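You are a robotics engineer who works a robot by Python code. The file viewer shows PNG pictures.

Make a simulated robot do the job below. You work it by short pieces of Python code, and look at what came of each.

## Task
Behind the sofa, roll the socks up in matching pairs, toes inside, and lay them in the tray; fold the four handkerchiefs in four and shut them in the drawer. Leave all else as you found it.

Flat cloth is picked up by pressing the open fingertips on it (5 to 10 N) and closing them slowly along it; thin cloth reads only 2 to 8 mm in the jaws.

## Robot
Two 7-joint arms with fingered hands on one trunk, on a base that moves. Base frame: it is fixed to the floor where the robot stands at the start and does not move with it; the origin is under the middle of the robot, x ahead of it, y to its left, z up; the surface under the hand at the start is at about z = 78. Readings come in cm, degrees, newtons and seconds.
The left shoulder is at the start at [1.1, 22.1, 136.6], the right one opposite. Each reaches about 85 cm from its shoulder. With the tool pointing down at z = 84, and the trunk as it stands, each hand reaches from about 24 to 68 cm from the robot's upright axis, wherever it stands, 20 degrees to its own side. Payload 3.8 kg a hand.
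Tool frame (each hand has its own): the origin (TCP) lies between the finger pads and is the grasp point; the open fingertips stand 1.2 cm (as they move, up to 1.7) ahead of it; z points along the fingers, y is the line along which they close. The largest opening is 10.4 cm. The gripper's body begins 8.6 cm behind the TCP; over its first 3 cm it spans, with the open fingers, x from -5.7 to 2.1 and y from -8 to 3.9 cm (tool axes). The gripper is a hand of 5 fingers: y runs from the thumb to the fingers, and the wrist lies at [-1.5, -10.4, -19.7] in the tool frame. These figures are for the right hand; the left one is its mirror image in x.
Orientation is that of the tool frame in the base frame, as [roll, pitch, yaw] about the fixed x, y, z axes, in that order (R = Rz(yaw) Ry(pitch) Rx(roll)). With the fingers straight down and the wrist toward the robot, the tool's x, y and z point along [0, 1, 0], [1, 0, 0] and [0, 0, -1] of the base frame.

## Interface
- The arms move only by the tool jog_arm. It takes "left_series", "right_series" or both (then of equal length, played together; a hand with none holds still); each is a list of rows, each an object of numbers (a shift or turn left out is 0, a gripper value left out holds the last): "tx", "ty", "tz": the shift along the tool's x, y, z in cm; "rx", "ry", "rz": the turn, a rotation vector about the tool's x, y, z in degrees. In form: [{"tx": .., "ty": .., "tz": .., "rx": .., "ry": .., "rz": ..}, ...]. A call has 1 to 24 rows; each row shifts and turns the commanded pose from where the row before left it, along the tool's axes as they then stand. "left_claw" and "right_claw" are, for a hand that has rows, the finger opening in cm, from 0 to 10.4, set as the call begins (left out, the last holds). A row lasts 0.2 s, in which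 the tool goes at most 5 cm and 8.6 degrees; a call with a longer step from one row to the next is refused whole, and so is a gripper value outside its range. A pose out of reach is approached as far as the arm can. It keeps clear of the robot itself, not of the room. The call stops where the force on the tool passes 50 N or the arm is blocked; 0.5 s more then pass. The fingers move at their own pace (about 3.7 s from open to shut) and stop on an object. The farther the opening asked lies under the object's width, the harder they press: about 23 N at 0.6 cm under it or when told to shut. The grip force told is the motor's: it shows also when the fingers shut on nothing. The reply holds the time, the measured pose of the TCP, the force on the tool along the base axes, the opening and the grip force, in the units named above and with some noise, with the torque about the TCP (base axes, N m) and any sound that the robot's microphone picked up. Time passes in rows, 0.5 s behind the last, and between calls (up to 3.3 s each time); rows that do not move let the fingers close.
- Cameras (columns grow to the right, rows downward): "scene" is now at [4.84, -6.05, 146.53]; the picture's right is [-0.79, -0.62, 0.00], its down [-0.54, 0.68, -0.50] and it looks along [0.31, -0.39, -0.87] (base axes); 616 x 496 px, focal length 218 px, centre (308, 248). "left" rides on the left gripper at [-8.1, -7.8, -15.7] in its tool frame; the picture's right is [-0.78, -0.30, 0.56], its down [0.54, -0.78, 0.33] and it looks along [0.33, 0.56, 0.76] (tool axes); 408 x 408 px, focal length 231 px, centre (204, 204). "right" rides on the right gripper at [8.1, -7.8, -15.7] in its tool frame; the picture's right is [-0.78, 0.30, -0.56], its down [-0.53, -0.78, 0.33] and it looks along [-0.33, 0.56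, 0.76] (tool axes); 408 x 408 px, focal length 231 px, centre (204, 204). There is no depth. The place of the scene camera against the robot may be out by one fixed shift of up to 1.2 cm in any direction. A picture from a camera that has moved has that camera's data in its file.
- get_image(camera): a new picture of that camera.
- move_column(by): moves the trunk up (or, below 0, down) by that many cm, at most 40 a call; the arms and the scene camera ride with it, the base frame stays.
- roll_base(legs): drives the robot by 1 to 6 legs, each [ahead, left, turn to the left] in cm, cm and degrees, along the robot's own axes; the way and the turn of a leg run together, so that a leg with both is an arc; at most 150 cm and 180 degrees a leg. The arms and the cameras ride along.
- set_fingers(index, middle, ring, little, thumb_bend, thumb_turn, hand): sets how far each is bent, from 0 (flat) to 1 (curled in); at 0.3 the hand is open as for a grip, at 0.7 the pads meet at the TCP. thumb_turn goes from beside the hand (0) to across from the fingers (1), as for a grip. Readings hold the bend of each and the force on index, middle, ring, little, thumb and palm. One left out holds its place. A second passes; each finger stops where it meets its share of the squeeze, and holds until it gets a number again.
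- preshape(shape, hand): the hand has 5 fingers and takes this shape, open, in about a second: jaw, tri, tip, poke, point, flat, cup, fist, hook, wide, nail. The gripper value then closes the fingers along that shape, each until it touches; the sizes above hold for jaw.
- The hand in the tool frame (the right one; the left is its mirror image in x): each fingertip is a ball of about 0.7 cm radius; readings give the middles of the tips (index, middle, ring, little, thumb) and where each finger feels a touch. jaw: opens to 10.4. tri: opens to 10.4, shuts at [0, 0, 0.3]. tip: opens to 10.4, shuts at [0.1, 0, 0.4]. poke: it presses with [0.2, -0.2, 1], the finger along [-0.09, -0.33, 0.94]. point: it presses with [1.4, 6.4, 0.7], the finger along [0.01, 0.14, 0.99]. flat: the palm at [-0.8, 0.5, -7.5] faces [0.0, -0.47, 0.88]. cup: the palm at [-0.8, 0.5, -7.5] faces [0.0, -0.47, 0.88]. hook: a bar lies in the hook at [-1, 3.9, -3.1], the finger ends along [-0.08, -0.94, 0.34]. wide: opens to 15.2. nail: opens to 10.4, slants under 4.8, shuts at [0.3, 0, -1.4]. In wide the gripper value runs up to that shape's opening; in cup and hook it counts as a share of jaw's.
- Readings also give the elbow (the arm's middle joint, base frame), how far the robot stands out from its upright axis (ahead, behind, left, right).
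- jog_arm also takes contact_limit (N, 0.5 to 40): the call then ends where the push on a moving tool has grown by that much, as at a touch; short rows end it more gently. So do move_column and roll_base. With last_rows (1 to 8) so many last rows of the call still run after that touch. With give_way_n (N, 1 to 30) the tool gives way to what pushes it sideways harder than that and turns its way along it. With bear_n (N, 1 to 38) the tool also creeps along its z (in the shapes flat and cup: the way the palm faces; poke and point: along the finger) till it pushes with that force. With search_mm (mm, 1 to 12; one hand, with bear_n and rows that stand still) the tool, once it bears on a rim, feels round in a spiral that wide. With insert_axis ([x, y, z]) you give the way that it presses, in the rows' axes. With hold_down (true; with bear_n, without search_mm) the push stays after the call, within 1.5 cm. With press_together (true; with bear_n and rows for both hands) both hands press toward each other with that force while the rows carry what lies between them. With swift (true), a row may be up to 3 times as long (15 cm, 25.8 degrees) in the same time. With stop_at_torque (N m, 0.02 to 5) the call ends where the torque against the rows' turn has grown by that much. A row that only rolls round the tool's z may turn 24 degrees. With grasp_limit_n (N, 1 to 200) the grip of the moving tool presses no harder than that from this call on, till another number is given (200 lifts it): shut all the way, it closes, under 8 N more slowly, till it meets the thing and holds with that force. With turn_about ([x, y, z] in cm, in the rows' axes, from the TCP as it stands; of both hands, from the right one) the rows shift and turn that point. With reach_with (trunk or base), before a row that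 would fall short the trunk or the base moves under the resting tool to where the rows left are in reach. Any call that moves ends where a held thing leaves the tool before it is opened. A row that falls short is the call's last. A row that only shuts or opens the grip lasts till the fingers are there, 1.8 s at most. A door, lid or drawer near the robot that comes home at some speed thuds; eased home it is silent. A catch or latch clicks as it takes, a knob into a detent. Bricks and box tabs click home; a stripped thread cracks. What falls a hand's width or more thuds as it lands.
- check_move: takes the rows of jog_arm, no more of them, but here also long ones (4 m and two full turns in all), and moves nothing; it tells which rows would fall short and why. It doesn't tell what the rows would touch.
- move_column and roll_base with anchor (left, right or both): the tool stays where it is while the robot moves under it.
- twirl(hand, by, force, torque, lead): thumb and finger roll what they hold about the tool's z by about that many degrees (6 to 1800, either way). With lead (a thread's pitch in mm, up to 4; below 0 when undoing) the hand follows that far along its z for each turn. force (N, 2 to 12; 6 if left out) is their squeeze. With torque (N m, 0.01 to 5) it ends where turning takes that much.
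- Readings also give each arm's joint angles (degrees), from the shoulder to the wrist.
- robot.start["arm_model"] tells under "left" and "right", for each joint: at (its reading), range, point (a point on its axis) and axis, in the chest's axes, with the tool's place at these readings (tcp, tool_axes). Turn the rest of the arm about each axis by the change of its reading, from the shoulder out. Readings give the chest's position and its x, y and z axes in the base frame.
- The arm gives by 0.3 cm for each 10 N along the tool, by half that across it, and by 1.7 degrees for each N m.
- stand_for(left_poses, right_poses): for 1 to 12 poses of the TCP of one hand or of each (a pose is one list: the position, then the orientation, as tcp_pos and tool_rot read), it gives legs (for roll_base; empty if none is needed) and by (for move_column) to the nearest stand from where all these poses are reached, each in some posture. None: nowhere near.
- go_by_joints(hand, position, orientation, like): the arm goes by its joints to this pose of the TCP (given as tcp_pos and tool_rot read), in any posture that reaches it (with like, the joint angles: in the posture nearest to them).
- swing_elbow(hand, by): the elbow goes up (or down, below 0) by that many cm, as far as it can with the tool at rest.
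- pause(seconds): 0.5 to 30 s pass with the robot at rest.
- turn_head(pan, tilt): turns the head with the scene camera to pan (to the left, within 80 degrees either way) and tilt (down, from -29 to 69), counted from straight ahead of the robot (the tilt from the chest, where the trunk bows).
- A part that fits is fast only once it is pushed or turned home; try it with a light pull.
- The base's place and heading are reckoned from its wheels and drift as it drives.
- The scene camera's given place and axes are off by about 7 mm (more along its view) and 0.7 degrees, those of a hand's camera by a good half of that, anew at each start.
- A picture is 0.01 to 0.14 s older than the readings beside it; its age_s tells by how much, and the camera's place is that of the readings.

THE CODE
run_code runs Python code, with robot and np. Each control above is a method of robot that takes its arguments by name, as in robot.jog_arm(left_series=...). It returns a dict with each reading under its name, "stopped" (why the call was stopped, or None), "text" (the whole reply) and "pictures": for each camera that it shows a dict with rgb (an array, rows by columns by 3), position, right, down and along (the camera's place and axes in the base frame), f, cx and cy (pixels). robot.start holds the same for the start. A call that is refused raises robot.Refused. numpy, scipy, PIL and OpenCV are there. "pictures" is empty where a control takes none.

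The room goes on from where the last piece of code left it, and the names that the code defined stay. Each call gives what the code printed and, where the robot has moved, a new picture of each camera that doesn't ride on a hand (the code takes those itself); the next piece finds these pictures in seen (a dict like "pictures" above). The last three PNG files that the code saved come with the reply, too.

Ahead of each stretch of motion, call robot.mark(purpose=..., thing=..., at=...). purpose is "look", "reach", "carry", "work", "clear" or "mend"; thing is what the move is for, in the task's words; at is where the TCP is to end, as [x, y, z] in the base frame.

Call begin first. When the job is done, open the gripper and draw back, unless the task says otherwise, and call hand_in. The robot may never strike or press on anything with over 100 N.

Request:
begin()

```text
The code runs in /workdir/runs/start0.
clock: 0.0
left_tcp_pos: [51.68, -9.6, 113.03]
left_tool_rot: [180.0, -0.3, 90.1]
left_force: [0.0, 0.0, 0.0]
left_moment: [0.0, 0.0, 0.0]
left_grip_width: 10.37
left_grasp_force: 0.0
left_shape: jaw
left_bend: [0.3, 0.3, 0.3, 0.3, 0.3, 0.97]
left_finger forces: [0.1, 0.0, 0.0, 0.1, 0.0, 0.0]
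left_fingertips: [[-0.58, 5.84, 0.25], [1.07, 5.9, 0.41], [2.76, 6.0, -0.04], [4.38, 5.65, -1.87], [0.02, -5.87, 0.17]]
left_joint angles: [74.6, 6.2, -78.4, 82.9, 37.8, -86.8, 72.6]
left_elbow: [29.5, 22.39, 129.31]
right_tcp_pos: [32.29, -49.85, 86.47]
right_tool_rot: [-179.7, -0.1, 89.5]
right_force: [0.0, 0.0, 0.0]
right_moment: [0.0, 0.0, 0.0]
right_grip_width: 10.37
right_grasp_force: 0.1
right_shape: jaw
right_bend: [0.3, 0.3, 0.3, 0.3, 0.3, 0.97]
right_finger forces: [0.0, 0.0, 0.1, 0.1, 0.0, 0.0]
right_fingertips: [[0.57, 5.82, 0.3], [-1.12, 5.8, 0.41], [-2.79, 5.91, 0.01], [-4.26, 5.74, -1.96], [-0.04, -5.84, 0.15]]
right_joint angles: [-37.9, 83.1, -12.0, 93.3, 31.0, -6.1, 52.9]
right_elbow: [0.82, -51.01, 131.6]
trunk travel left (down, up): [-43.5, 2.1]
robot x, y, heading: [0.1, 0.04, 0.0]
stands out: [59.0, 32.0, 30.0, 57.0]
chest position: [-2.94, -0.02, 136.55]
chest axes: [[1.0, 0.0, -0.0019], [0.0, 1.0, 0.0002], [0.0019, -0.0002, 1.0]]
head pan, tilt: [-51.7, 60.0]
at 0 s; pictures: scene
```

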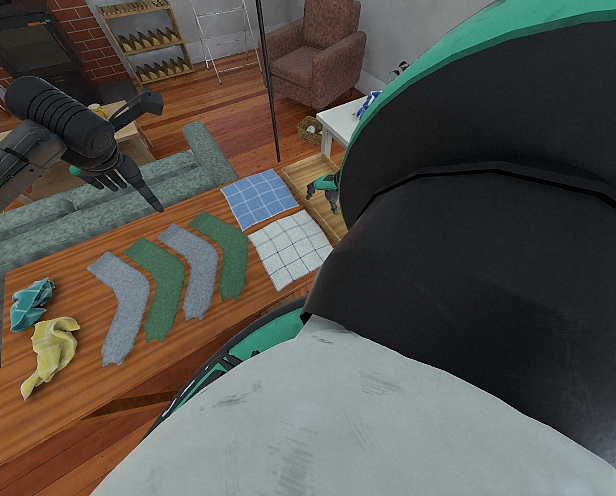

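```python
from PIL import Image
import json, os
print(robot.start.keys())
print(robot.start['arm_model'])
def save(p,name,s=2):
    im=Image.fromarray(p['rgb'].astype('uint8')); im=im.resize((im.width*s,im.height*s),Image.LANCZOS); im.save(name)
for c in ['scene','left','right']:
    r=robot.get_image(camera=c)
    p=r['pictures'][c]
    print({k:v for k,v in p.items() if k!='rgb'})
    save(p,c+'.png')
print([m for m in dir(robot) if not m.startswith('_')])
```

```text
dict_keys(['stopped', 'text', 'clock', 'left_tcp_pos', 'left_tool_rot', 'left_force', 'left_moment', 'left_grip_width', 'left_grasp_force', 'left_shape', 'left_bend', 'left_finger forces', 'left_fingertips', 'left_joint angles', 'left_elbow', 'right_tcp_pos', 'right_tool_rot', 'right_force', 'right_moment', 'right_grip_width', 'right_grasp_force', 'right_shape', 'right_bend', 'right_finger forces', 'right_fingertips', 'right_joint angles', 'right_elbow', 'trunk travel left (down, up)', 'robot x, y, heading', 'stands out', 'chest position', 'chest axes', 'head pan, tilt', 'pictures', 'arm_model'])
{'left': {'at': [74.61, 6.19, -78.4, 82.88, 37.79, -86.85, 72.56], 'range': [[-66.0, 170.0], [-23.0, 147.0], [-147.0, 147.0], [2.0, 144.0], [-164.0, 164.0], [-115.0, 115.0], [-172.0, 172.0]], 'point': [[3.98, 15.23, 0.02], [3.98, 22.13, 0.02], [12.38, 23.08, -2.29], [32.43, 22.4, -7.19], [38.05, 13.07, -6.64], [44.13, -8.19, -3.69], [47.46, -8.16, -8.07]], 'axis': [[0.0, -1.0, 0.0002], [0.2653, 0.0001, 0.9642], [-0.9586, -0.1078, 0.2638], [-0.239, -0.2001, -0.9502], [-0.2727, 0.953, -0.1321], [-0.7599, -0.2976, -0.5779], [-0.6041, -0.0048, 0.7969]], 'slides': [False, False, False, False, False, False, False], 'tcp': [54.64, -9.57, -23.39], 'tool_axes': [[-0.0012, 1.0, 0.0051], [1.0, 0.0011, 0.0029], [0.0029, 0.0051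, -1.0]]}, 'right': {'at': [-37.88, 83.14, -12.02, 93.25, 31.0, -6.11, 52.86], 'range': [[-66.0, 170.0], [-23.0, 147.0], [-147.0, 147.0], [2.0, 144.0], [-164.0, 164.0], [-115.0, 115.0], [-172.0, 172.0]], 'point': [[3.98, -15.19, 0.03], [3.98, -22.09, 0.03], [3.34, -30.79, -0.8], [3.75, -51.01, -4.98], [10.44, -53.09, -13.33], [24.9, -51.28, -30.22], [28.2, -51.3, -34.62]], 'axis': [[0.0, -1.0, 0.0002], [-0.7894, 0.0001, 0.6139], [-0.0734, -0.9928, -0.0942], [0.7606, -0.1168, 0.6387], [0.6482, 0.081, -0.7571], [0.6331, -0.6099, 0.4767], [0.5995, -0.0033, -0.8003]], 'slides': [False, False, False, False, False, False, False], 'tcp': [35.3, -49.82, -49.97], 'tool_axes': [[0.0082, 1.0, 0.002], [1.0, -0.0082, -0.0028], [-0.0028, 0.0021, -1.0]]}}
{'position': array([  4.84,  -6.05, 146.53]), 'right': array([-0.7853, -0.6192,  0.0014]), 'down': array([-0.5371,  0.6801, -0.499 ]), 'along': array([ 0.308 , -0.3926, -0.8666]), 'f': 218.3, 'cx': 308.0, 'cy': 248.0, 'age_s': 0.029}
{'position': array([ 43.91, -17.85, 128.62]), 'right': array([-0.2954, -0.7736, -0.5606]), 'down': array([-0.7782,  0.5352, -0.3286]), 'along': array([ 0.5542,  0.3392, -0.7601]), 'f': 231.3, 'cx': 204.0, 'cy': 204.0, 'age_s': 0.032}
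{'position': array([ 24.63, -41.67, 102.29]), 'right': array([ 0.2939, -0.7796,  0.553 ]), 'down': array([-0.7832, -0.528 , -0.3282]), 'along': array([ 0.5479, -0.3367, -0.7658]), 'f': 231.3, 'cx': 204.0, 'cy': 204.0, 'age_s': 0.025}
['Refused', 'start']
at 0 s; pictures: scene.png, left.png, right.png
```

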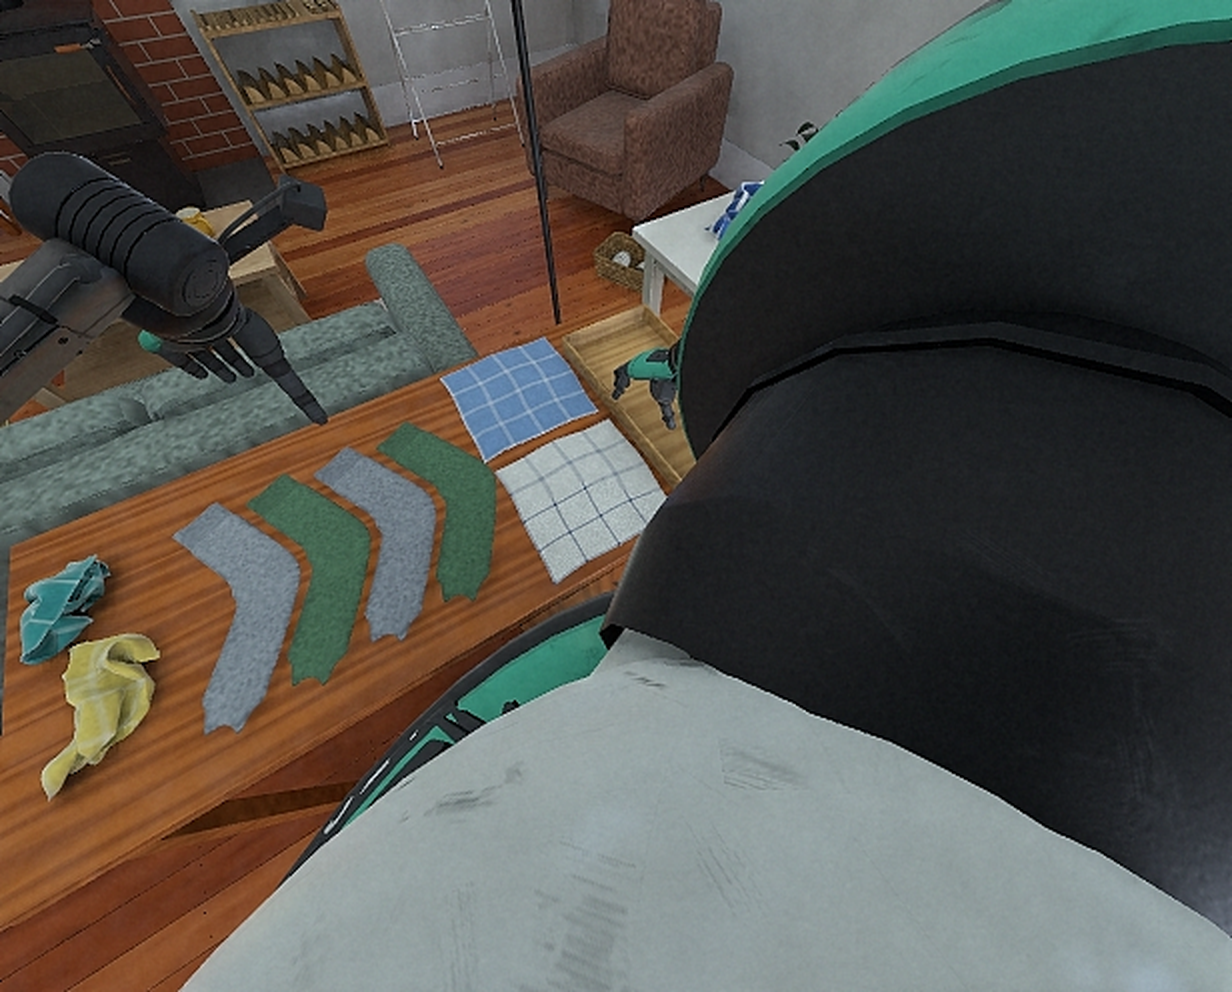

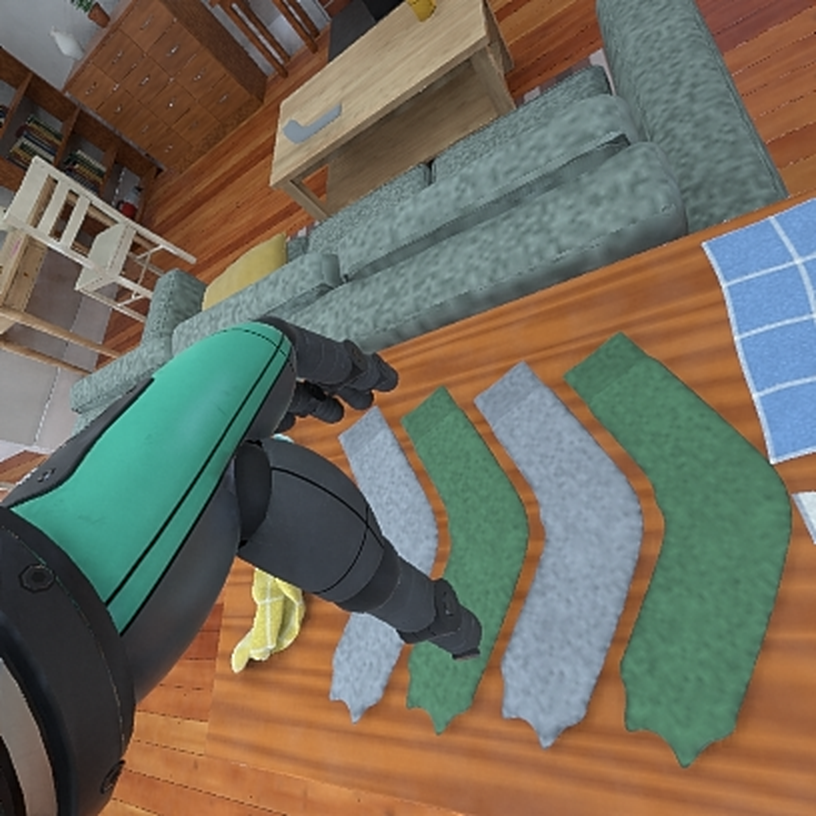

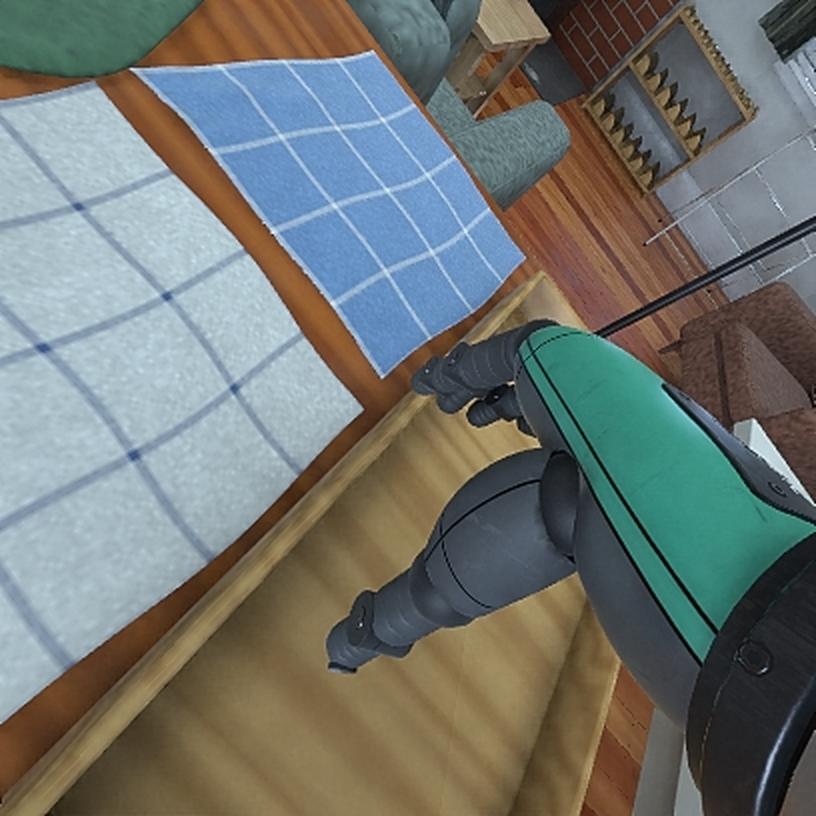

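```python
robot.mark(purpose="look",thing="table and drawer",at=[51.7,-9.6,113])
r=robot.turn_head(pan=15,tilt=55)
p=robot.get_image(camera='scene')['pictures']['scene']; P_a=p
print({k:v for k,v in p.items() if k!='rgb'})
save(p,'scene.png')
print(r['text'])
```

```text
{'position': array([  8.17,   2.13, 147.21]), 'right': array([ 2.576e-01, -9.662e-01, -6.000e-04]), 'down': array([-0.7933, -0.2112, -0.571 ]), 'along': array([ 0.5516,  0.1476, -0.8209]), 'f': 218.3, 'cx': 308.0, 'cy': 248.0, 'age_s': 0.043}
clock: 1.8
left_tcp_pos: [51.68, -9.6, 113.03]
left_tool_rot: [179.9, -0.3, 90.1]
left_force: [0.0, 0.0, 0.0]
left_moment: [0.0, 0.0, 0.0]
left_grip_width: 10.37
left_grasp_force: 0.2
left_shape: jaw
left_bend: [0.3, 0.3, 0.3, 0.3, 0.3, 0.97]
left_finger forces: [0.0, 0.0, 0.0, 0.1, 0.0, 0.0]
left_fingertips: [[-0.58, 5.84, 0.25], [1.07, 5.9, 0.41], [2.76, 6.0, -0.04], [4.38, 5.65, -1.87], [0.02, -5.87, 0.17]]
left_joint angles: [74.6, 6.2, -78.4, 82.9, 37.8, -86.8, 72.6]
left_elbow: [29.5, 22.39, 129.31]
right_tcp_pos: [32.29, -49.85, 86.47]
right_tool_rot: [-179.7, -0.1, 89.5]
right_force: [0.1, 0.0, 0.0]
right_moment: [0.0, 0.01, 0.01]
right_grip_width: 10.37
right_grasp_force: 0.1
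right_shape: jaw
right_bend: [0.3, 0.3, 0.3, 0.3, 0.3, 0.97]
right_finger forces: [0.0, 0.0, 0.1, 0.0, 0.1, 0.0]
right_fingertips: [[0.57, 5.82, 0.3], [-1.12, 5.8, 0.41], [-2.79, 5.91, 0.01], [-4.26, 5.74, -1.96], [-0.04, -5.84, 0.15]]
right_joint angles: [-37.9, 83.1, -12.0, 93.3, 31.0, -6.1, 52.9]
right_elbow: [0.82, -51.01, 131.6]
trunk travel left (down, up): [-43.5, 2.1]
robot x, y, heading: [0.1, 0.04, 0.0]
stands out: [59.0, 32.0, 30.0, 57.0]
chest position: [-2.94, -0.02, 136.55]
chest axes: [[1.0, 0.0, -0.0019], [0.0, 1.0, 0.0002], [0.0019, -0.0002, 1.0]]
head pan, tilt: [14.9, 55.1]
at 2 s; pictures: scene, scene.png
```

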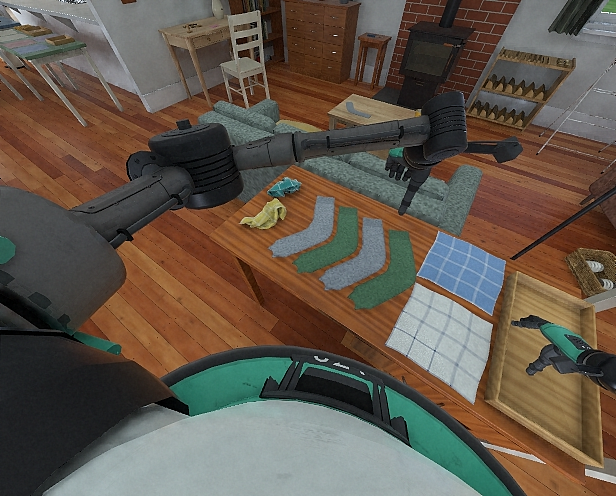

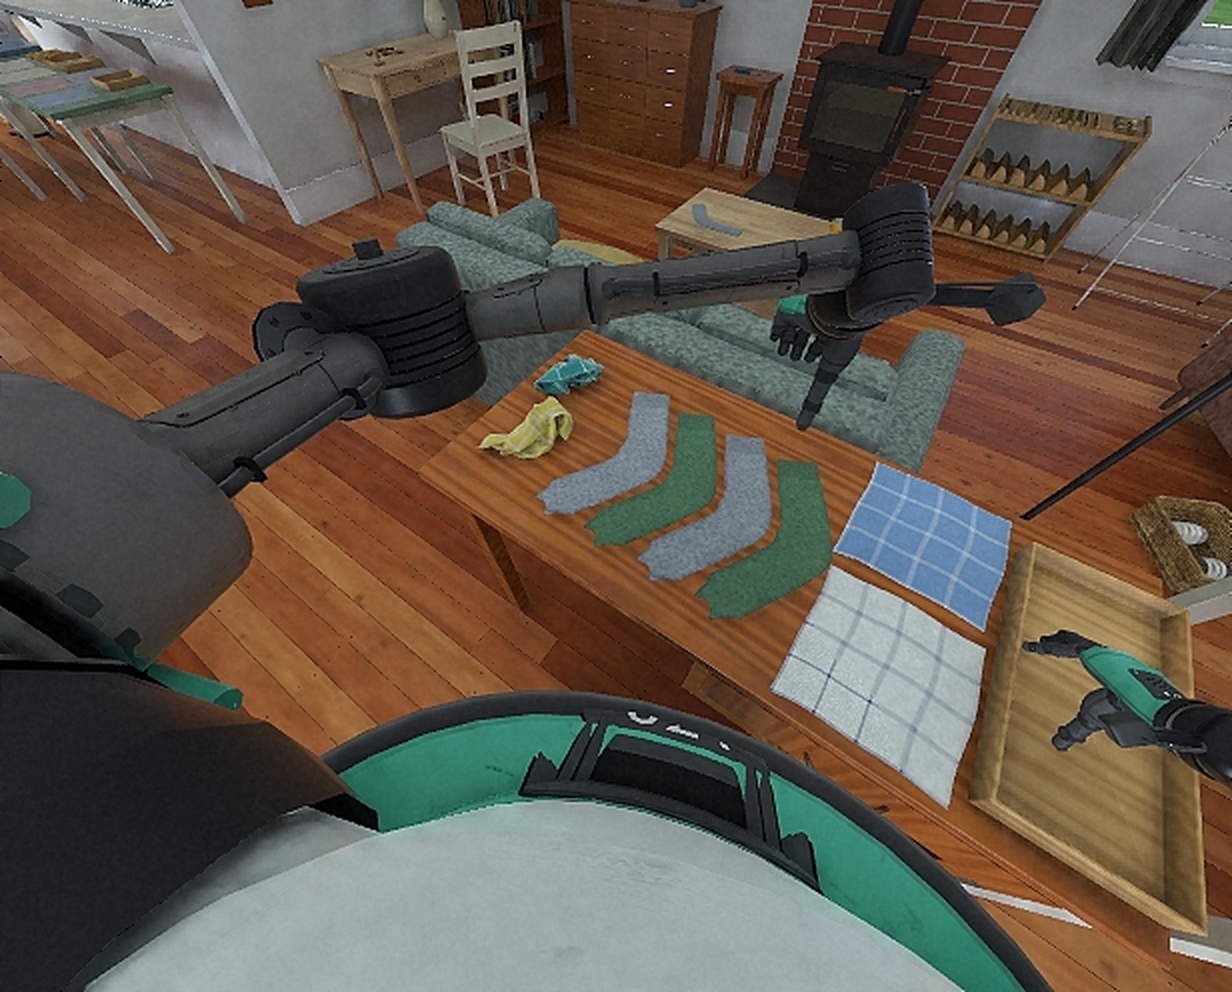

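```python
import cv2
from scipy.spatial.transform import Rotation as Rot
def ray(p,u,v):
    d=p['along']+p['right']*(u-p['cx'])/p['f']+p['down']*(v-p['cy'])/p['f']
    return np.array(p['position'],float),d/np.linalg.norm(d)
def bp(p,u,v,z):
    o,d=ray(p,u,v); return o+d*(z-o[2])/d[2]
def proj(p,X):
    X=np.asarray(X,float)-p['position']
    w=X@p['along']
    return np.stack([p['cx']+p['f']*(X@p['right'])/w,p['cy']+p['f']*(X@p['down'])/w],-1)
def tri(obs):
    A=np.zeros((3,3));b=np.zeros(3)
    for p,u,v in obs:
        o,d=ray(p,u,v);M=np.eye(3)-np.outer(d,d);A+=M;b+=M@o
    X=np.linalg.solve(A,b)
    return X,[np.round(proj(p,X)-[u,v],1) for p,u,v in obs]
P0=robot.start['pictures']['scene']
PL=robot.get_image(camera='left')['pictures']['left']
PR=robot.get_image(camera='right')['pictures']['right']
# blue hanky corners
print(tri([(P0,221,189),(P_a,438.5,231.5),(PL,351.5,121.5),(PR,186.5,25.5)]))
print(tri([(P0,243,230),(P_a,417.5,275.5),(PL,386,231),(PR,66,34.5)]))
print(tri([(P0,299,205.5),(P_a,491.5,314.5),(PR,191.5,189)]))
print(tri([(P0,273,169),(P_a,506,261),(PR,263,129.5)]))
print(tri([(P0,304,210),(P_a,493,324),(PR,181.5,204.5)]))
print(tri([(P0,203,211.5),(P_a,408.5,231.5),(PL,310,166)]))
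print(tri([(P0,174,223),(P_a,382.5,219),(PL,261.5,180.5)]))
print(tri([(P0,108,250.5),(P_a,334.5,197.5),(PL,186.5,202.5)]))
def ortho(p,z,x0,x1,y0,y1,s=10,name=None,T=None,grid=5):
    # image: up = +x, left = +y (in frame T)
    xs=np.arange(x1,x0,-1/s);ys=np.arange(y1,y0,-1/s)
    Y,X=np.meshgrid(ys,xs)
    W=np.stack([X,Y,np.full_like(X,z)],-1)
    if T is not None: W=W@T[:3,:3].T+T[:3,3]
    uv=proj(p,W).astype('float32')-0.5
    w=(W-p['position'])@p['along']; uv[w<=0]=-10
    im=cv2.remap(p['rgb'].astype('uint8'),uv[...,0],uv[...,1],cv2.INTER_CUBIC)
    im=np.ascontiguousarray(im); raw=im.copy()
    if grid:
        ov=im.copy()
        for x in range(int(np.ceil(x0/grid)*grid),int(x1)+1,grid):
            r=int(round((x1-x)*s)); cv2.line(ov,(0,r),(im.shape[1],r),(255,255,255),1)
        for y in range(int(np.ceil(y0/grid)*grid),int(y1)+1,grid):
            c=int(round((y1-y)*s)); cv2.line(ov,(c,0),(c,im.shape[0]),(255,255,255),1)
        im=cv2.addWeighted(ov,0.3,im,0.7,0)
        for x in range(int(np.ceil(x0/grid)*grid),int(x1)+1,grid):
            r=int(round((x1-x)*s)); cv2.putText(im,str(x),(2,r-2),0,0.45,(255,255,0),1)
        for y in range(int(np.ceil(y0/grid)*grid),int(y1)+1,grid):
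            c=int(round((y1-y)*s)); cv2.putText(im,str(y),(c+2,12),0,0.45,(255,255,0),1)
    if name: Image.fromarray(im).save(name)
    return raw
ortho(P_a,75,-10,110,-90,60,s=8,name='o.png',grid=10);
```

```text
(array([ 77.24880373, -35.9799879 ,  76.87007327]), [array([-1.8,  2.4]), array([1.8, 0.6]), array([ 1.1, -0.9]), array([ 2.4, -0.4])])
(array([ 53.2937755 , -26.7724407 ,  77.43952101]), [array([-1.6,  3.1]), array([1.4, 0.9]), array([ 2.8, -0.3]), array([ 6.2, -3. ])])
(array([ 46.15447629, -51.51952137,  74.64528285]), [array([-1.3,  2. ]), array([1.9, 1.6]), array([ 4.3, -1.5])])
(array([ 70.0333452 , -60.89875328,  75.39759899]), [array([-1.6,  1.2]), array([2.3, 0.7]), array([0.9, 0.7])])
(array([ 42.57634082, -50.81186295,  75.16414605]), [array([-0.8,  1.8]), array([1.5, 1.7]), array([ 4.6, -2.7])])
(array([ 72.78599394, -23.47323295,  78.01009969]), [array([-1.9,  1.1]), array([1.5, 0.9]), array([ 0.5, -0.9])])
(array([ 76.26460226, -12.71365416,  78.7546022 ]), [array([-2.3,  1.2]), array([1.6, 0.9]), array([ 0.5, -0.8])])
(array([84.11196036,  9.17010506, 78.94185182]), [array([-3.4,  1.8]), array([1.7, 0.3]), array([ 1. , -0.2])])
at 2 s; pictures: o.png
```

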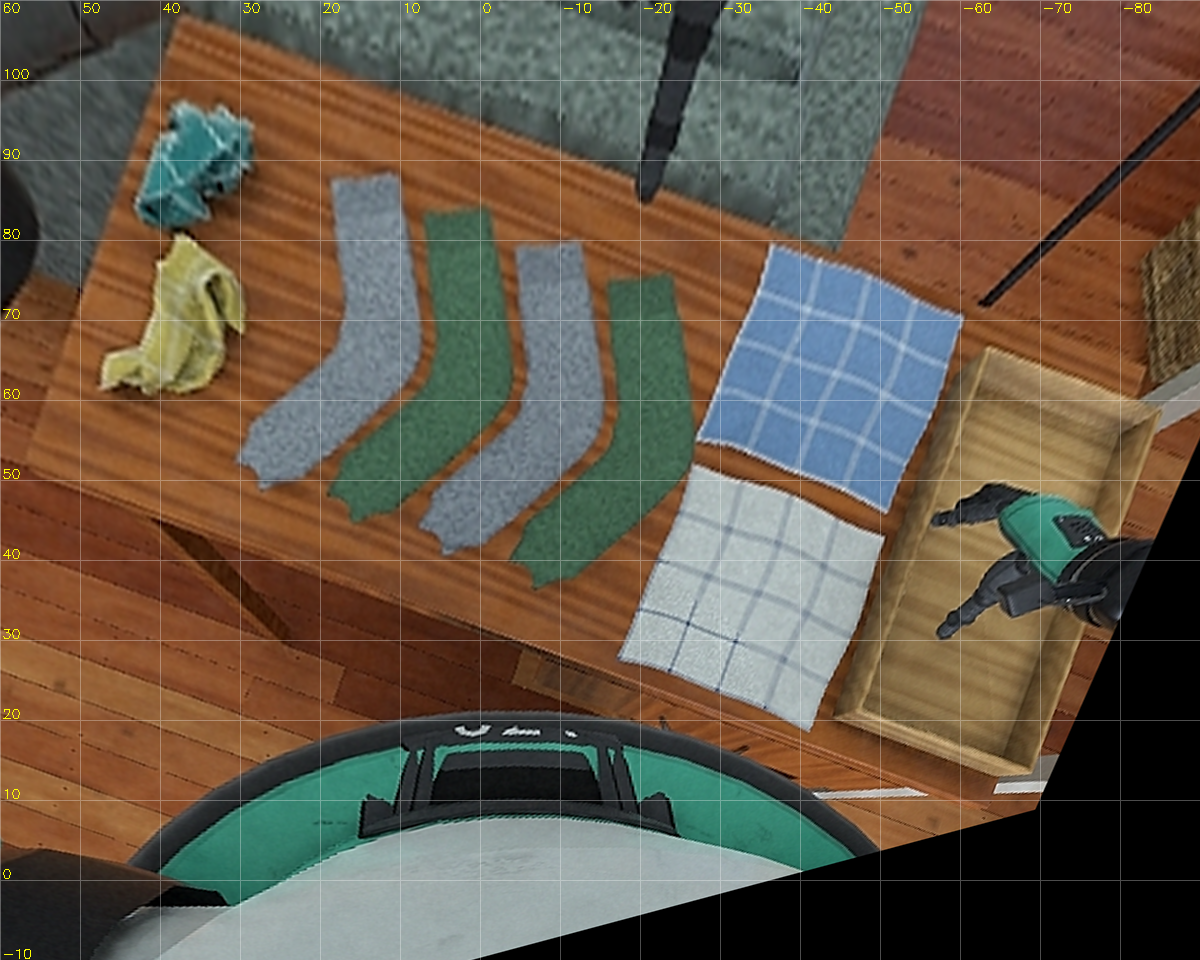

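```python
def crop(p,u0,v0,u1,v1,name,s=5):
    im=Image.fromarray(p['rgb'].astype('uint8')).crop((u0,v0,u1,v1)); im=im.resize((im.width*s,im.height*s),Image.BICUBIC); im.save(name)
crop(P_a,320,300,600,496,'a.png',4)
crop(P_a,220,160,440,320,'b.png',5)
crop(P0,0,170,350,440,'c.png',3)
```

```text
at 2 s; pictures: a.png, b.png, c.png
```

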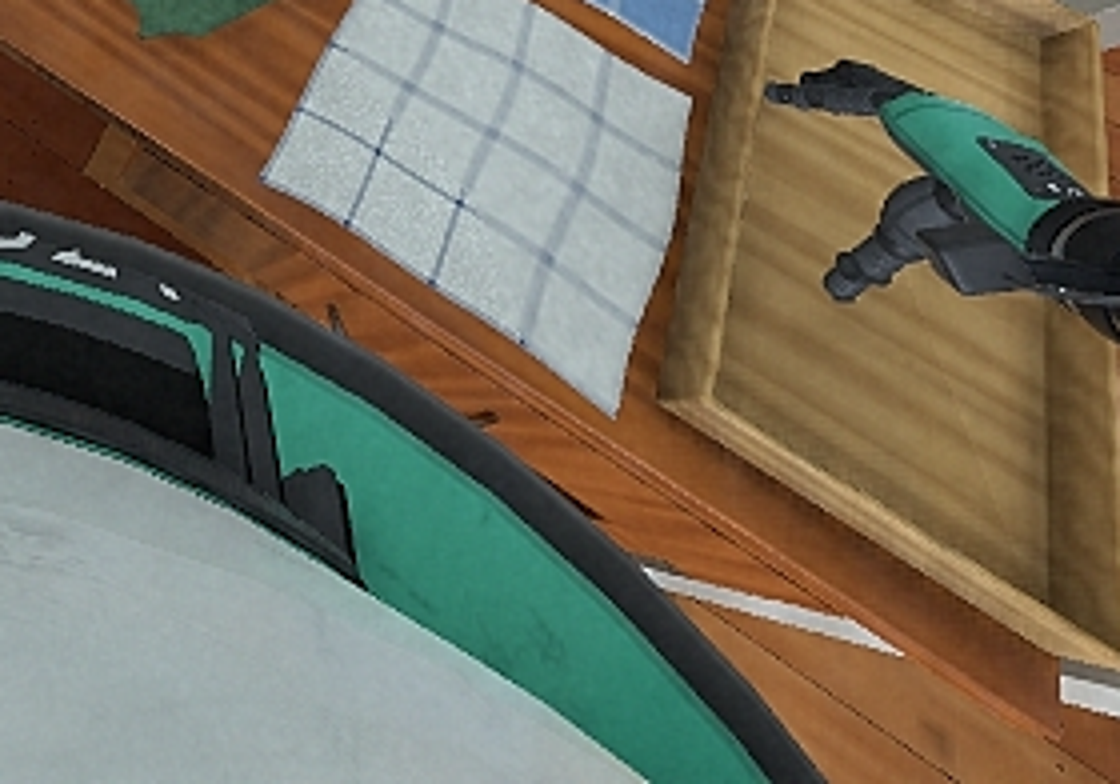

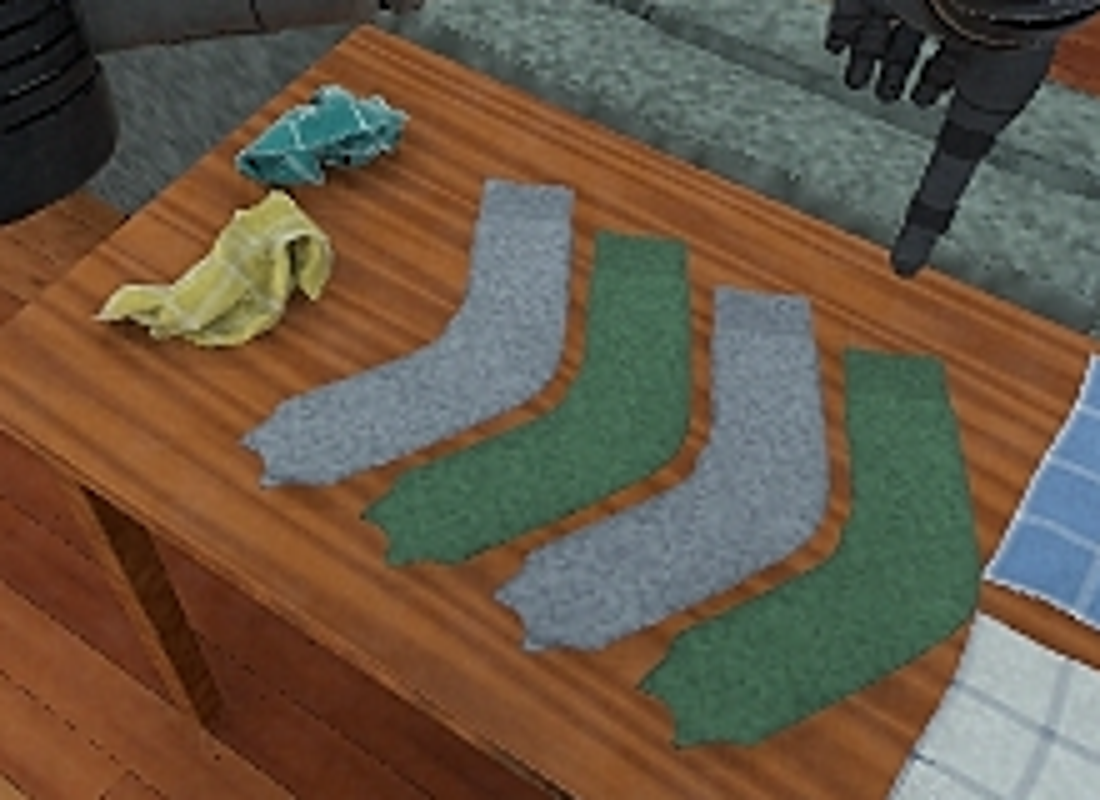

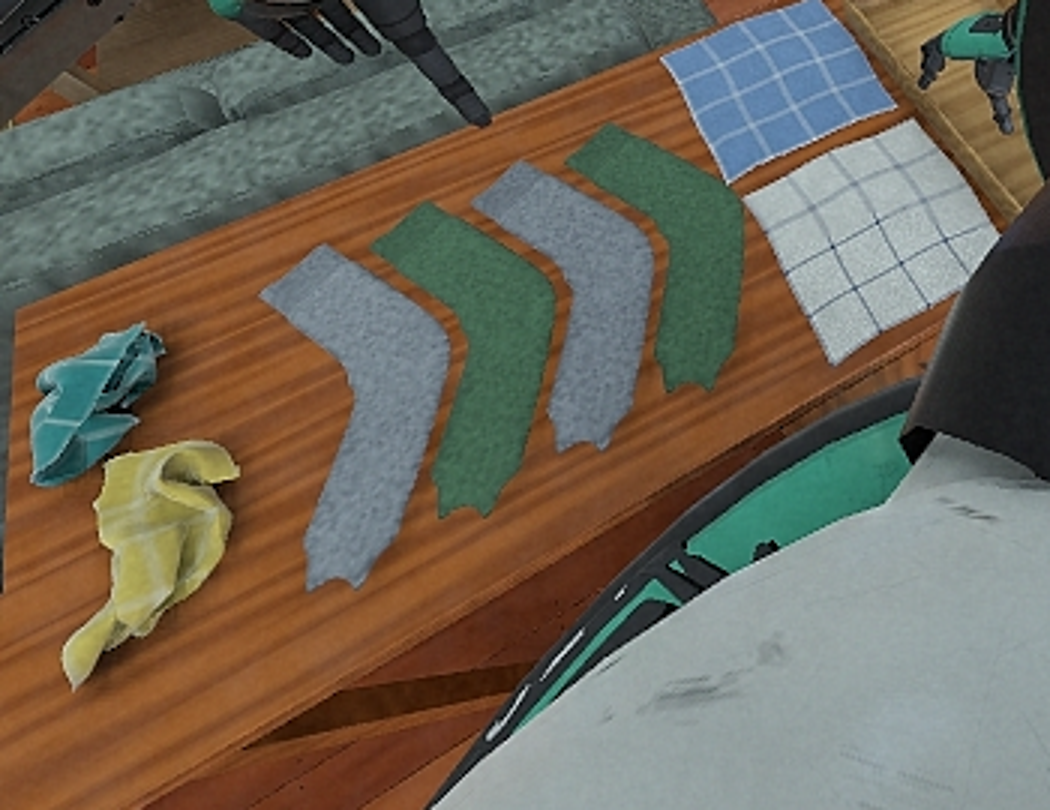

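```python
def frameT(yaw,x=0,y=0):
    T=np.eye(4);T[:3,:3]=Rot.from_euler('z',yaw,degrees=True).as_matrix();T[:2,3]=[x,y];return T
TT=frameT(-19.7)
ims=[ortho(p,77.5,20,100,-65,75,s=6,T=TT,grid=0) for p in (P0,P_a,PL,PR)]
Image.fromarray(np.vstack([np.hstack(ims[:2]),np.hstack(ims[2:])])).save('o.png')
```

```text
at 2 s; pictures: o.png
```

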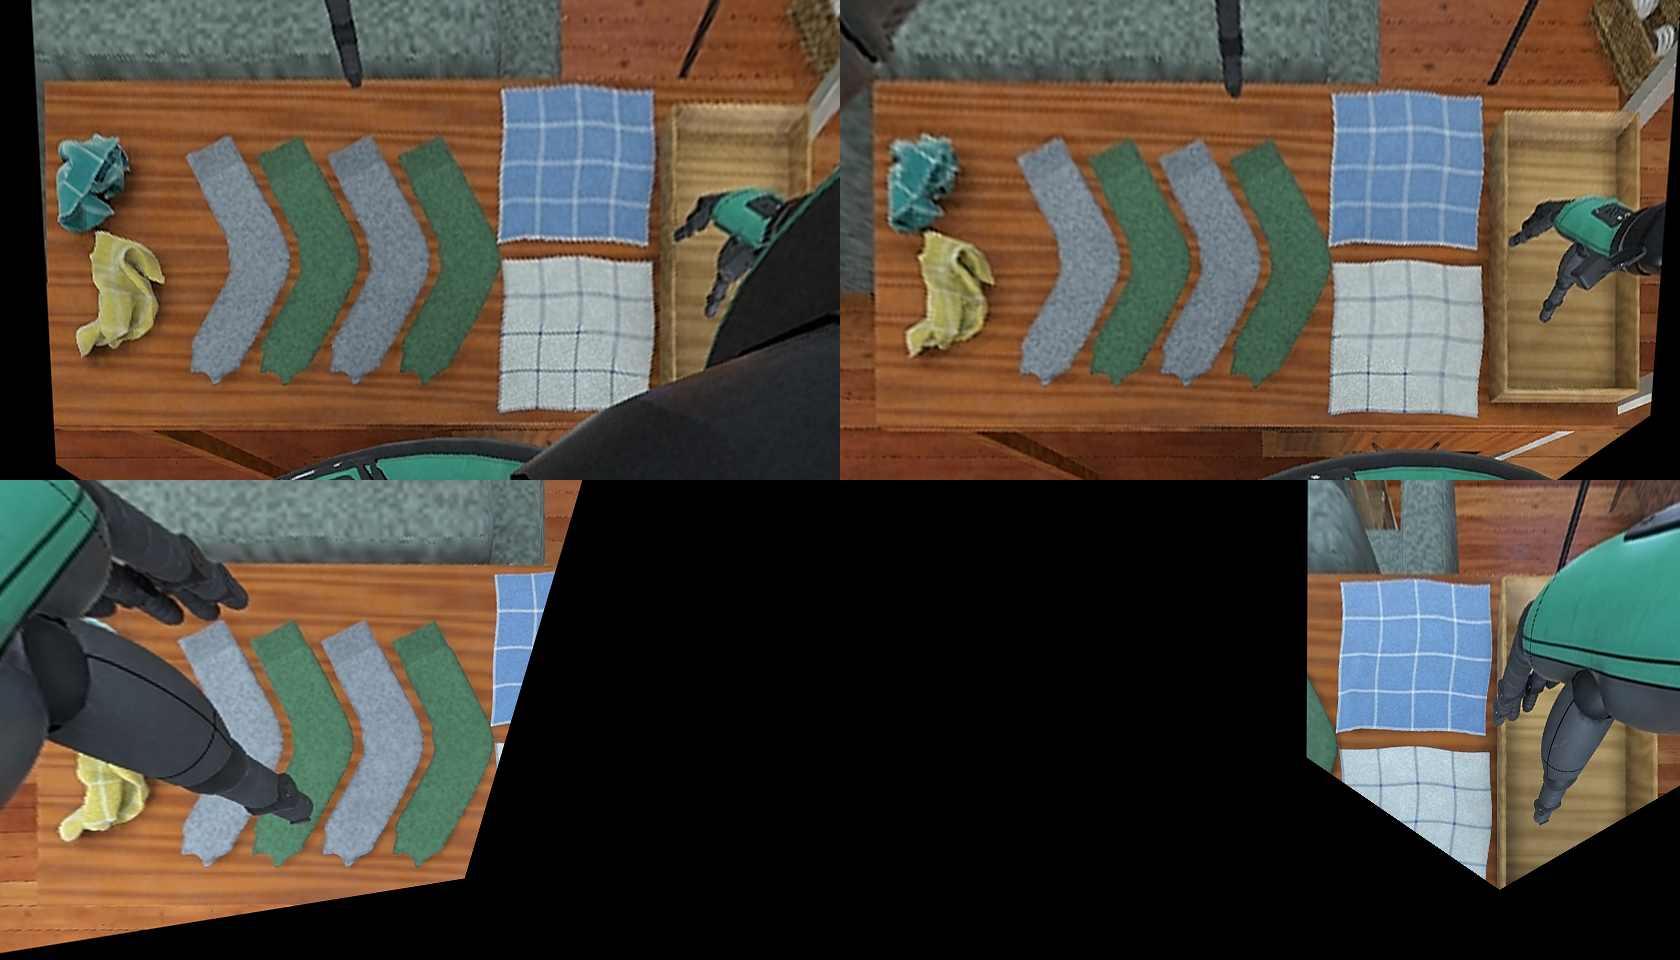

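```python
from scipy.optimize import least_squares
def gray(a): return cv2.GaussianBlur(a.astype('float32'),(0,0),1.2)
def match(pa,pb,z,pts,T=TT,s=6,h=4,m=4,thr=0.85):
    out=[]
    for (x,y) in pts:
        A=gray(ortho(pa,z,x-h,x+h,y-h,y+h,s=s,T=T,grid=0)); B=gray(ortho(pb,z,x-h-m,x+h+m,y-h-m,y+h+m,s=s,T=T,grid=0))
        if (A.sum(-1)<3).any(): continue
        r=cv2.matchTemplate(B,A,cv2.TM_CCOEFF_NORMED)
        i,j=np.unravel_index(r.argmax(),r.shape)
        if r[i,j]<thr or min(i,j)==0 or i==r.shape[0]-1 or j==r.shape[1]-1: continue
        di=0.5*(r[i-1,j]-r[i+1,j])/(r[i-1,j]-2*r[i,j]+r[i+1,j]);dj=0.5*(r[i,j-1]-r[i,j+1])/(r[i,j-1]-2*r[i,j]+r[i,j+1])
        dx=-(i+di-m*s)/s;dy=-(j+dj-m*s)/s
        Wa=T[:3,:3]@[x,y,z]+T[:3,3];Wb=T[:3,:3]@[x+dx,y+dy,z]+T[:3,3]
        out.append((proj(pa,Wa),proj(pb,Wb),(x,y,dx,dy,r[i,j])))
    return out
def px2T(c,r): return (100-r/6,75-c/6)
feat=[px2T(c-840,r) for c,r in [(1018,158),(1060,141),(1090,158),(1130,140),(1160,158),(1202,141),(1232,158),(1272,141),(1045,383),(1115,384),(1185,384),(1255,384),(1333,95),(1482,98),(1331,243),(1477,247),(1335,263),(1483,267),(1333,411),(1478,413),(1408,168),(1370,130),(1445,133),(1370,205),(1445,207),(1410,297),(1373,333),(1445,333),(1120,258),(1190,258),(1260,258),(1408,373)]]
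pics={'P0':(P0,'scene'),'Pa':(P_a,'scene'),'PL':(PL,'left'),'PR':(PR,'right')}
M=[]
for a,b in [('Pa','P0'),('Pa','PL'),('Pa','PR'),('P0','PL'),('P0','PR')]:
    mm=match(pics[a][0],pics[b][0],77.5,feat)
    print(a,b,len(mm))
    for ua,ub,info in mm: M.append((pics[a],ua,pics[b],ub))
def corr(p,c):
    R=np.stack([p['right'],p['down'],p['along']],1)
    R2=R@Rot.from_rotvec(np.radians(c[3:6])).as_matrix()
    q=dict(p);q['position']=p['position']+R@c[:3]+(c[6:9] if len(c)>6 else 0);q['right'],q['down'],q['along']=R2.T
    return q
def unpack(x): return {'scene':x[0:9],'left':x[9:15],'right':x[15:21]},x[21]
def res(x):
    C,h=unpack(x);o=[]
    for (pa,ca),ua,(pb,cb),ub in M:
        o+=list((bp(corr(pa,C[ca]),*ua,h)-bp(corr(pb,C[cb]),*ub,h))[:2]/0.15)
    sig=np.array([.4,.4,.7,.45,.45,.45,.6,.6,.6]+[.35,.35,.45,.4,.4,.4]*2)
    return np.r_[o,x[:21]/sig]
sol=least_squares(res,np.r_[np.zeros(21),77.5],loss='soft_l1')
C,h=unpack(sol.x);print(np.round(sol.x,2),h); rr=res(sol.x)[:-21]*.15; print(np.median(abs(rr)),np.sort(abs(rr))[-10:])
print(np.sqrt(np.diag(np.linalg.inv(sol.jac.T@sol.jac))).round(2))
```

```text
Pa P0 31
Pa PL 13
Pa PR 13
P0 PL 13
P0 PR 12
[ 4.000e-02  3.200e-01 -7.200e-01 -5.400e-01  2.700e-01 -2.000e-02
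  1.000e-01  3.200e-01  4.000e-02  6.000e-02  2.000e-01 -2.300e-01
 -1.000e-01  4.000e-01 -6.000e-02  1.300e-01 -9.000e-02  2.900e-01
  7.000e-02  1.000e-01 -7.000e-02  7.689e+01] 76.89270436065802
0.01981811261469346 [0.07109757 0.07174776 0.07309426 0.07656122 0.07973391 0.08622227
 0.09443174 0.09480456 0.26739549 0.80457102]
[0.09 0.33 0.47 0.06 0.13 0.21 0.39 0.42 0.52 0.3  0.33 0.36 0.23 0.25
 0.21 0.29 0.3  0.43 0.2  0.17 0.2  0.6 ]
at 2 s; pictures: none, as the robot has not moved
```

```python
CAL={k:v.copy() for k,v in C.items()}
ZT=76.9
def fix(p,cam,heading=0):
    c=CAL[cam].copy()
    if cam=='scene': c[6:9]=Rot.from_euler('z',heading,degrees=True).apply(c[6:9])
    return corr(p,c)
Pac=fix(P_a,'scene')
ortho(Pac,ZT,20,95,-65,75,s=10,T=TT,name='o.png');
```

```text
at 2 s; pictures: o.png
```

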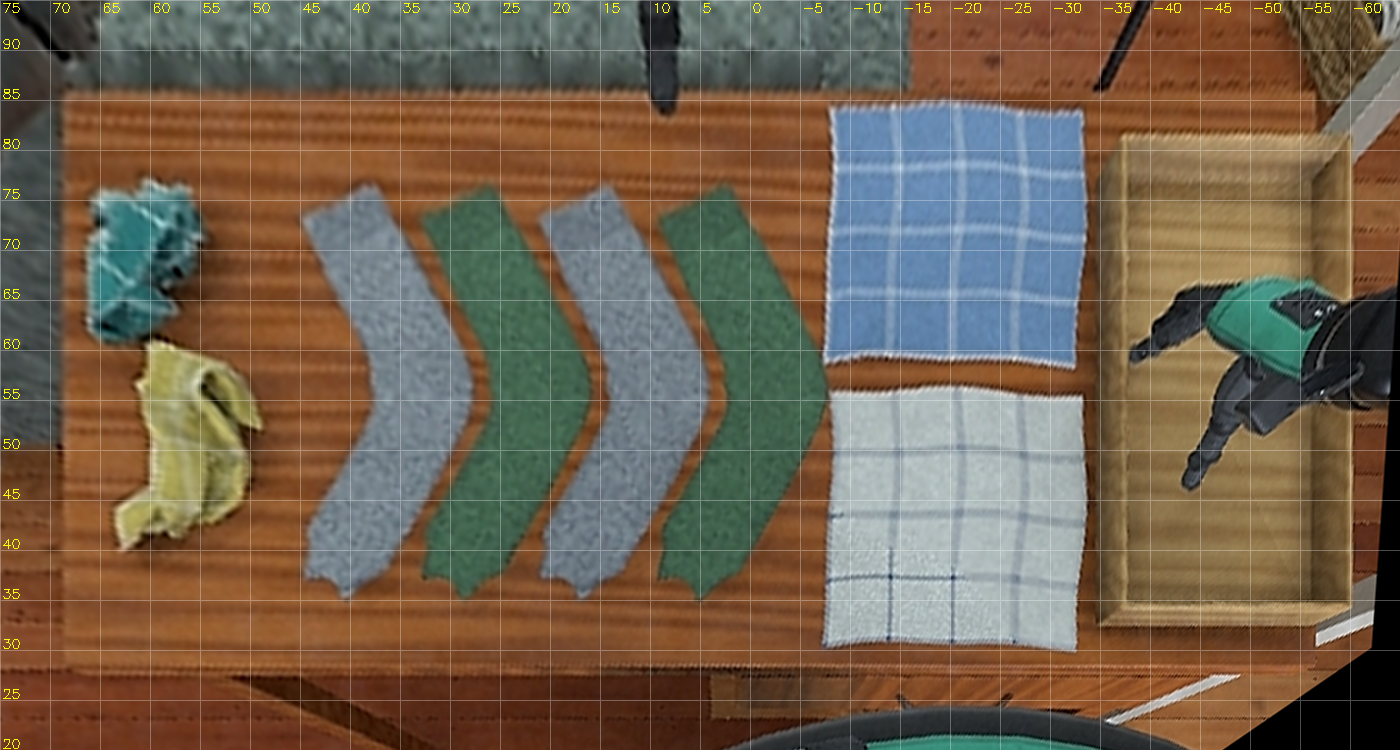

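```python
AM=robot.start['arm_model']
def fk(side,q,full=False):
    m=AM[side];T=np.eye(4);pts=[];axs=[]
    for i in range(7):
        a=np.array(m['axis'][i]);a/=np.linalg.norm(a);p=np.array(m['point'][i])
        pts.append(T[:3,:3]@p+T[:3,3]);axs.append(T[:3,:3]@a)
        R=Rot.from_rotvec(a*np.radians(q[i]-m['at'][i])).as_matrix()
        S=np.eye(4);S[:3,:3]=R;S[:3,3]=p-R@p;T=T@S
    R0=Rot.from_matrix(np.array(m['tool_axes']).T).as_matrix()
    pos=T[:3,:3]@np.array(m['tcp'])+T[:3,3];R=T[:3,:3]@R0
    return (pos,R,np.array(pts),np.array(axs)) if full else (pos,R)
def ik(side,pos,R,q0,marg=3,w=0.003):
    rg=np.array(AM[side]['range']);lo,hi=rg[:,0]+marg,rg[:,1]-marg
    q0=np.clip(q0,lo+.01,hi-.01)
    def f(q):
        p,Rq=fk(side,q);return np.r_[p-pos,np.degrees(Rot.from_matrix(Rq@R.T).as_rotvec())*0.3,(q-q0)*w]
    s=least_squares(f,q0,bounds=(lo,hi),max_nfev=60)
    return s.x,np.linalg.norm(s.fun[:6])
RD=np.array([[0,1,0],[1,0,0],[0,0,-1.]]).T
def RR(yaw=0,pitch=0,roll=0):
    # yaw: heading of tool y (thumb->fingers); pitch>0: fingers (z) tilt toward +y (forward); roll>0: z tilts toward tool +x (left)
    return Rot.from_euler('z',yaw,degrees=True).as_matrix()@RD@Rot.from_euler('x',-pitch,degrees=True).as_matrix()@Rot.from_euler('y',roll,degrees=True).as_matrix()
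print(RR(0,30,0)[:,2],RR(0,0,30)[:,2])
def W(p): return TT[:3,:3]@np.array(p,float)+TT[:3,3]
def WR(R): return TT[:3,:3]@R
def pose6(p,R): return [float(v) for v in np.r_[W(p),Rot.from_matrix(WR(R)).as_euler('xyz',degrees=True)]]
for nm,L,Rr in [('L toe,R cuff',[pose6([40,y,78],RR(-27)) for y in (16,40,4,28)],[pose6([72,y,78],RR(24)) for y in (16,40,4,28)]),
                ('R toe,L cuff',[pose6([72,y,78],RR(-20)) for y in (16,40,4,28)],[pose6([40,y,78],RR(40)) for y in (16,40,4,28)]),
                ('L toe,R cuff b',[pose6([40,y,78],RR(-60)) for y in (16,40,4,28)],[pose6([72,y,78],RR(24)) for y in (16,40,4,28)])]:
    r=robot.stand_for(left_poses=L,right_poses=Rr);print(nm,r['text'] if r else r)
for s in ('left','right'):
    print(np.round(fk(s,AM[s]['at'],True)[2],1))
```

```text
[ 0.5        0.        -0.8660254] [ 0.         0.5       -0.8660254]
L toe,R cuff legs: [[7.5, 7.5, 0.0], [0.0, 0.0, 15.0]]
by: -30.0
R toe,L cuff legs: [[15.0, 15.0, 0.0], [0.0, 0.0, -30.0]]
by: -20.0
L toe,R cuff b legs: [[7.5, 7.5, 0.0], [0.0, 0.0, 15.0]]
by: -40.0
[[ 4.  15.2  0. ]
 [ 4.  22.1  0. ]
 [12.4 23.1 -2.3]
 [32.4 22.4 -7.2]
 [38.  13.1 -6.6]
 [44.1 -8.2 -3.7]
 [47.5 -8.2 -8.1]]
[[  4.  -15.2   0. ]
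 [  4.  -22.1   0. ]
 [  3.3 -30.8  -0.8]
 [  3.8 -51.   -5. ]
 [ 10.4 -53.1 -13.3]
 [ 24.9 -51.3 -30.2]
 [ 28.2 -51.3 -34.6]]
at 2 s; pictures: scene
```

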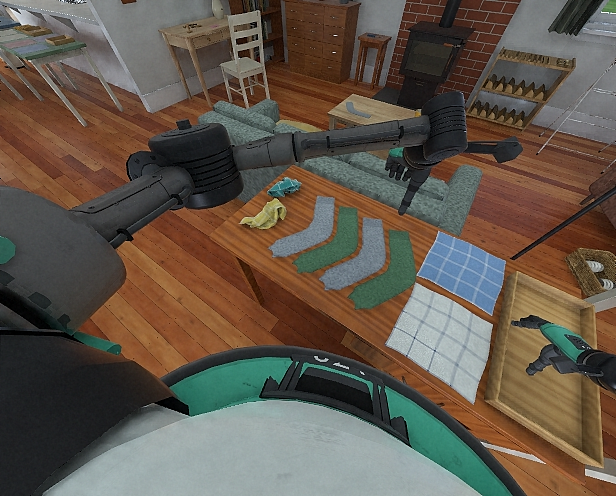

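```python
robot.mark(purpose="reach",thing="grey sock",at=[51.7,-9.6,93])
S=robot.move_column(by=-20,anchor='right')
print(S['text'])
```

```text
clock: 3.1
left_tcp_pos: [51.64, -9.68, 111.3]
left_tool_rot: [179.9, -0.3, 90.1]
left_force: [0.1, -0.2, 0.1]
left_moment: [0.03, 0.01, 0.02]
left_grip_width: 10.37
left_grasp_force: 0.0
left_shape: jaw
left_bend: [0.3, 0.3, 0.3, 0.3, 0.3, 0.97]
left_finger forces: [0.0, 0.0, 0.0, 0.0, 0.0, 0.0]
left_fingertips: [[-0.58, 5.84, 0.25], [1.07, 5.9, 0.41], [2.76, 6.0, -0.04], [4.38, 5.65, -1.87], [0.02, -5.87, 0.17]]
left_joint angles: [74.4, 6.1, -78.3, 83.0, 37.4, -86.9, 72.6]
left_elbow: [29.5, 22.29, 127.6]
right_tcp_pos: [32.32, -49.81, 86.51]
right_tool_rot: [-179.8, 0.1, 89.4]
right_force: [0.2, -0.2, -0.2]
right_moment: [0.03, 0.01, 0.01]
right_grip_width: 10.37
right_grasp_force: 0.1
right_shape: jaw
right_bend: [0.3, 0.3, 0.3, 0.3, 0.3, 0.97]
right_finger forces: [0.1, 0.0, 0.0, 0.0, 0.0, 0.0]
right_fingertips: [[0.57, 5.82, 0.3], [-1.12, 5.8, 0.41], [-2.79, 5.91, 0.01], [-4.26, 5.74, -1.96], [-0.04, -5.84, 0.15]]
right_joint angles: [-61.2, 84.8, 11.5, 96.4, 28.5, -6.9, 57.0]
right_elbow: [0.69, -51.2, 131.5]
right hand out of reach, approached as far as the arm can: row 1
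trunk travel left (down, up): [-41.8, 3.8]
robot x, y, heading: [0.1, 0.04, 0.0]
stands out: [59.0, 32.0, 30.0, 57.0]
chest position: [-2.87, -0.02, 135.02]
chest axes: [[1.0, 0.0, -0.0045], [0.0, 1.0, 0.0002], [0.0045, -0.0002, 1.0]]
head pan, tilt: [14.9, 55.1]
at 3 s; pictures: scene
```

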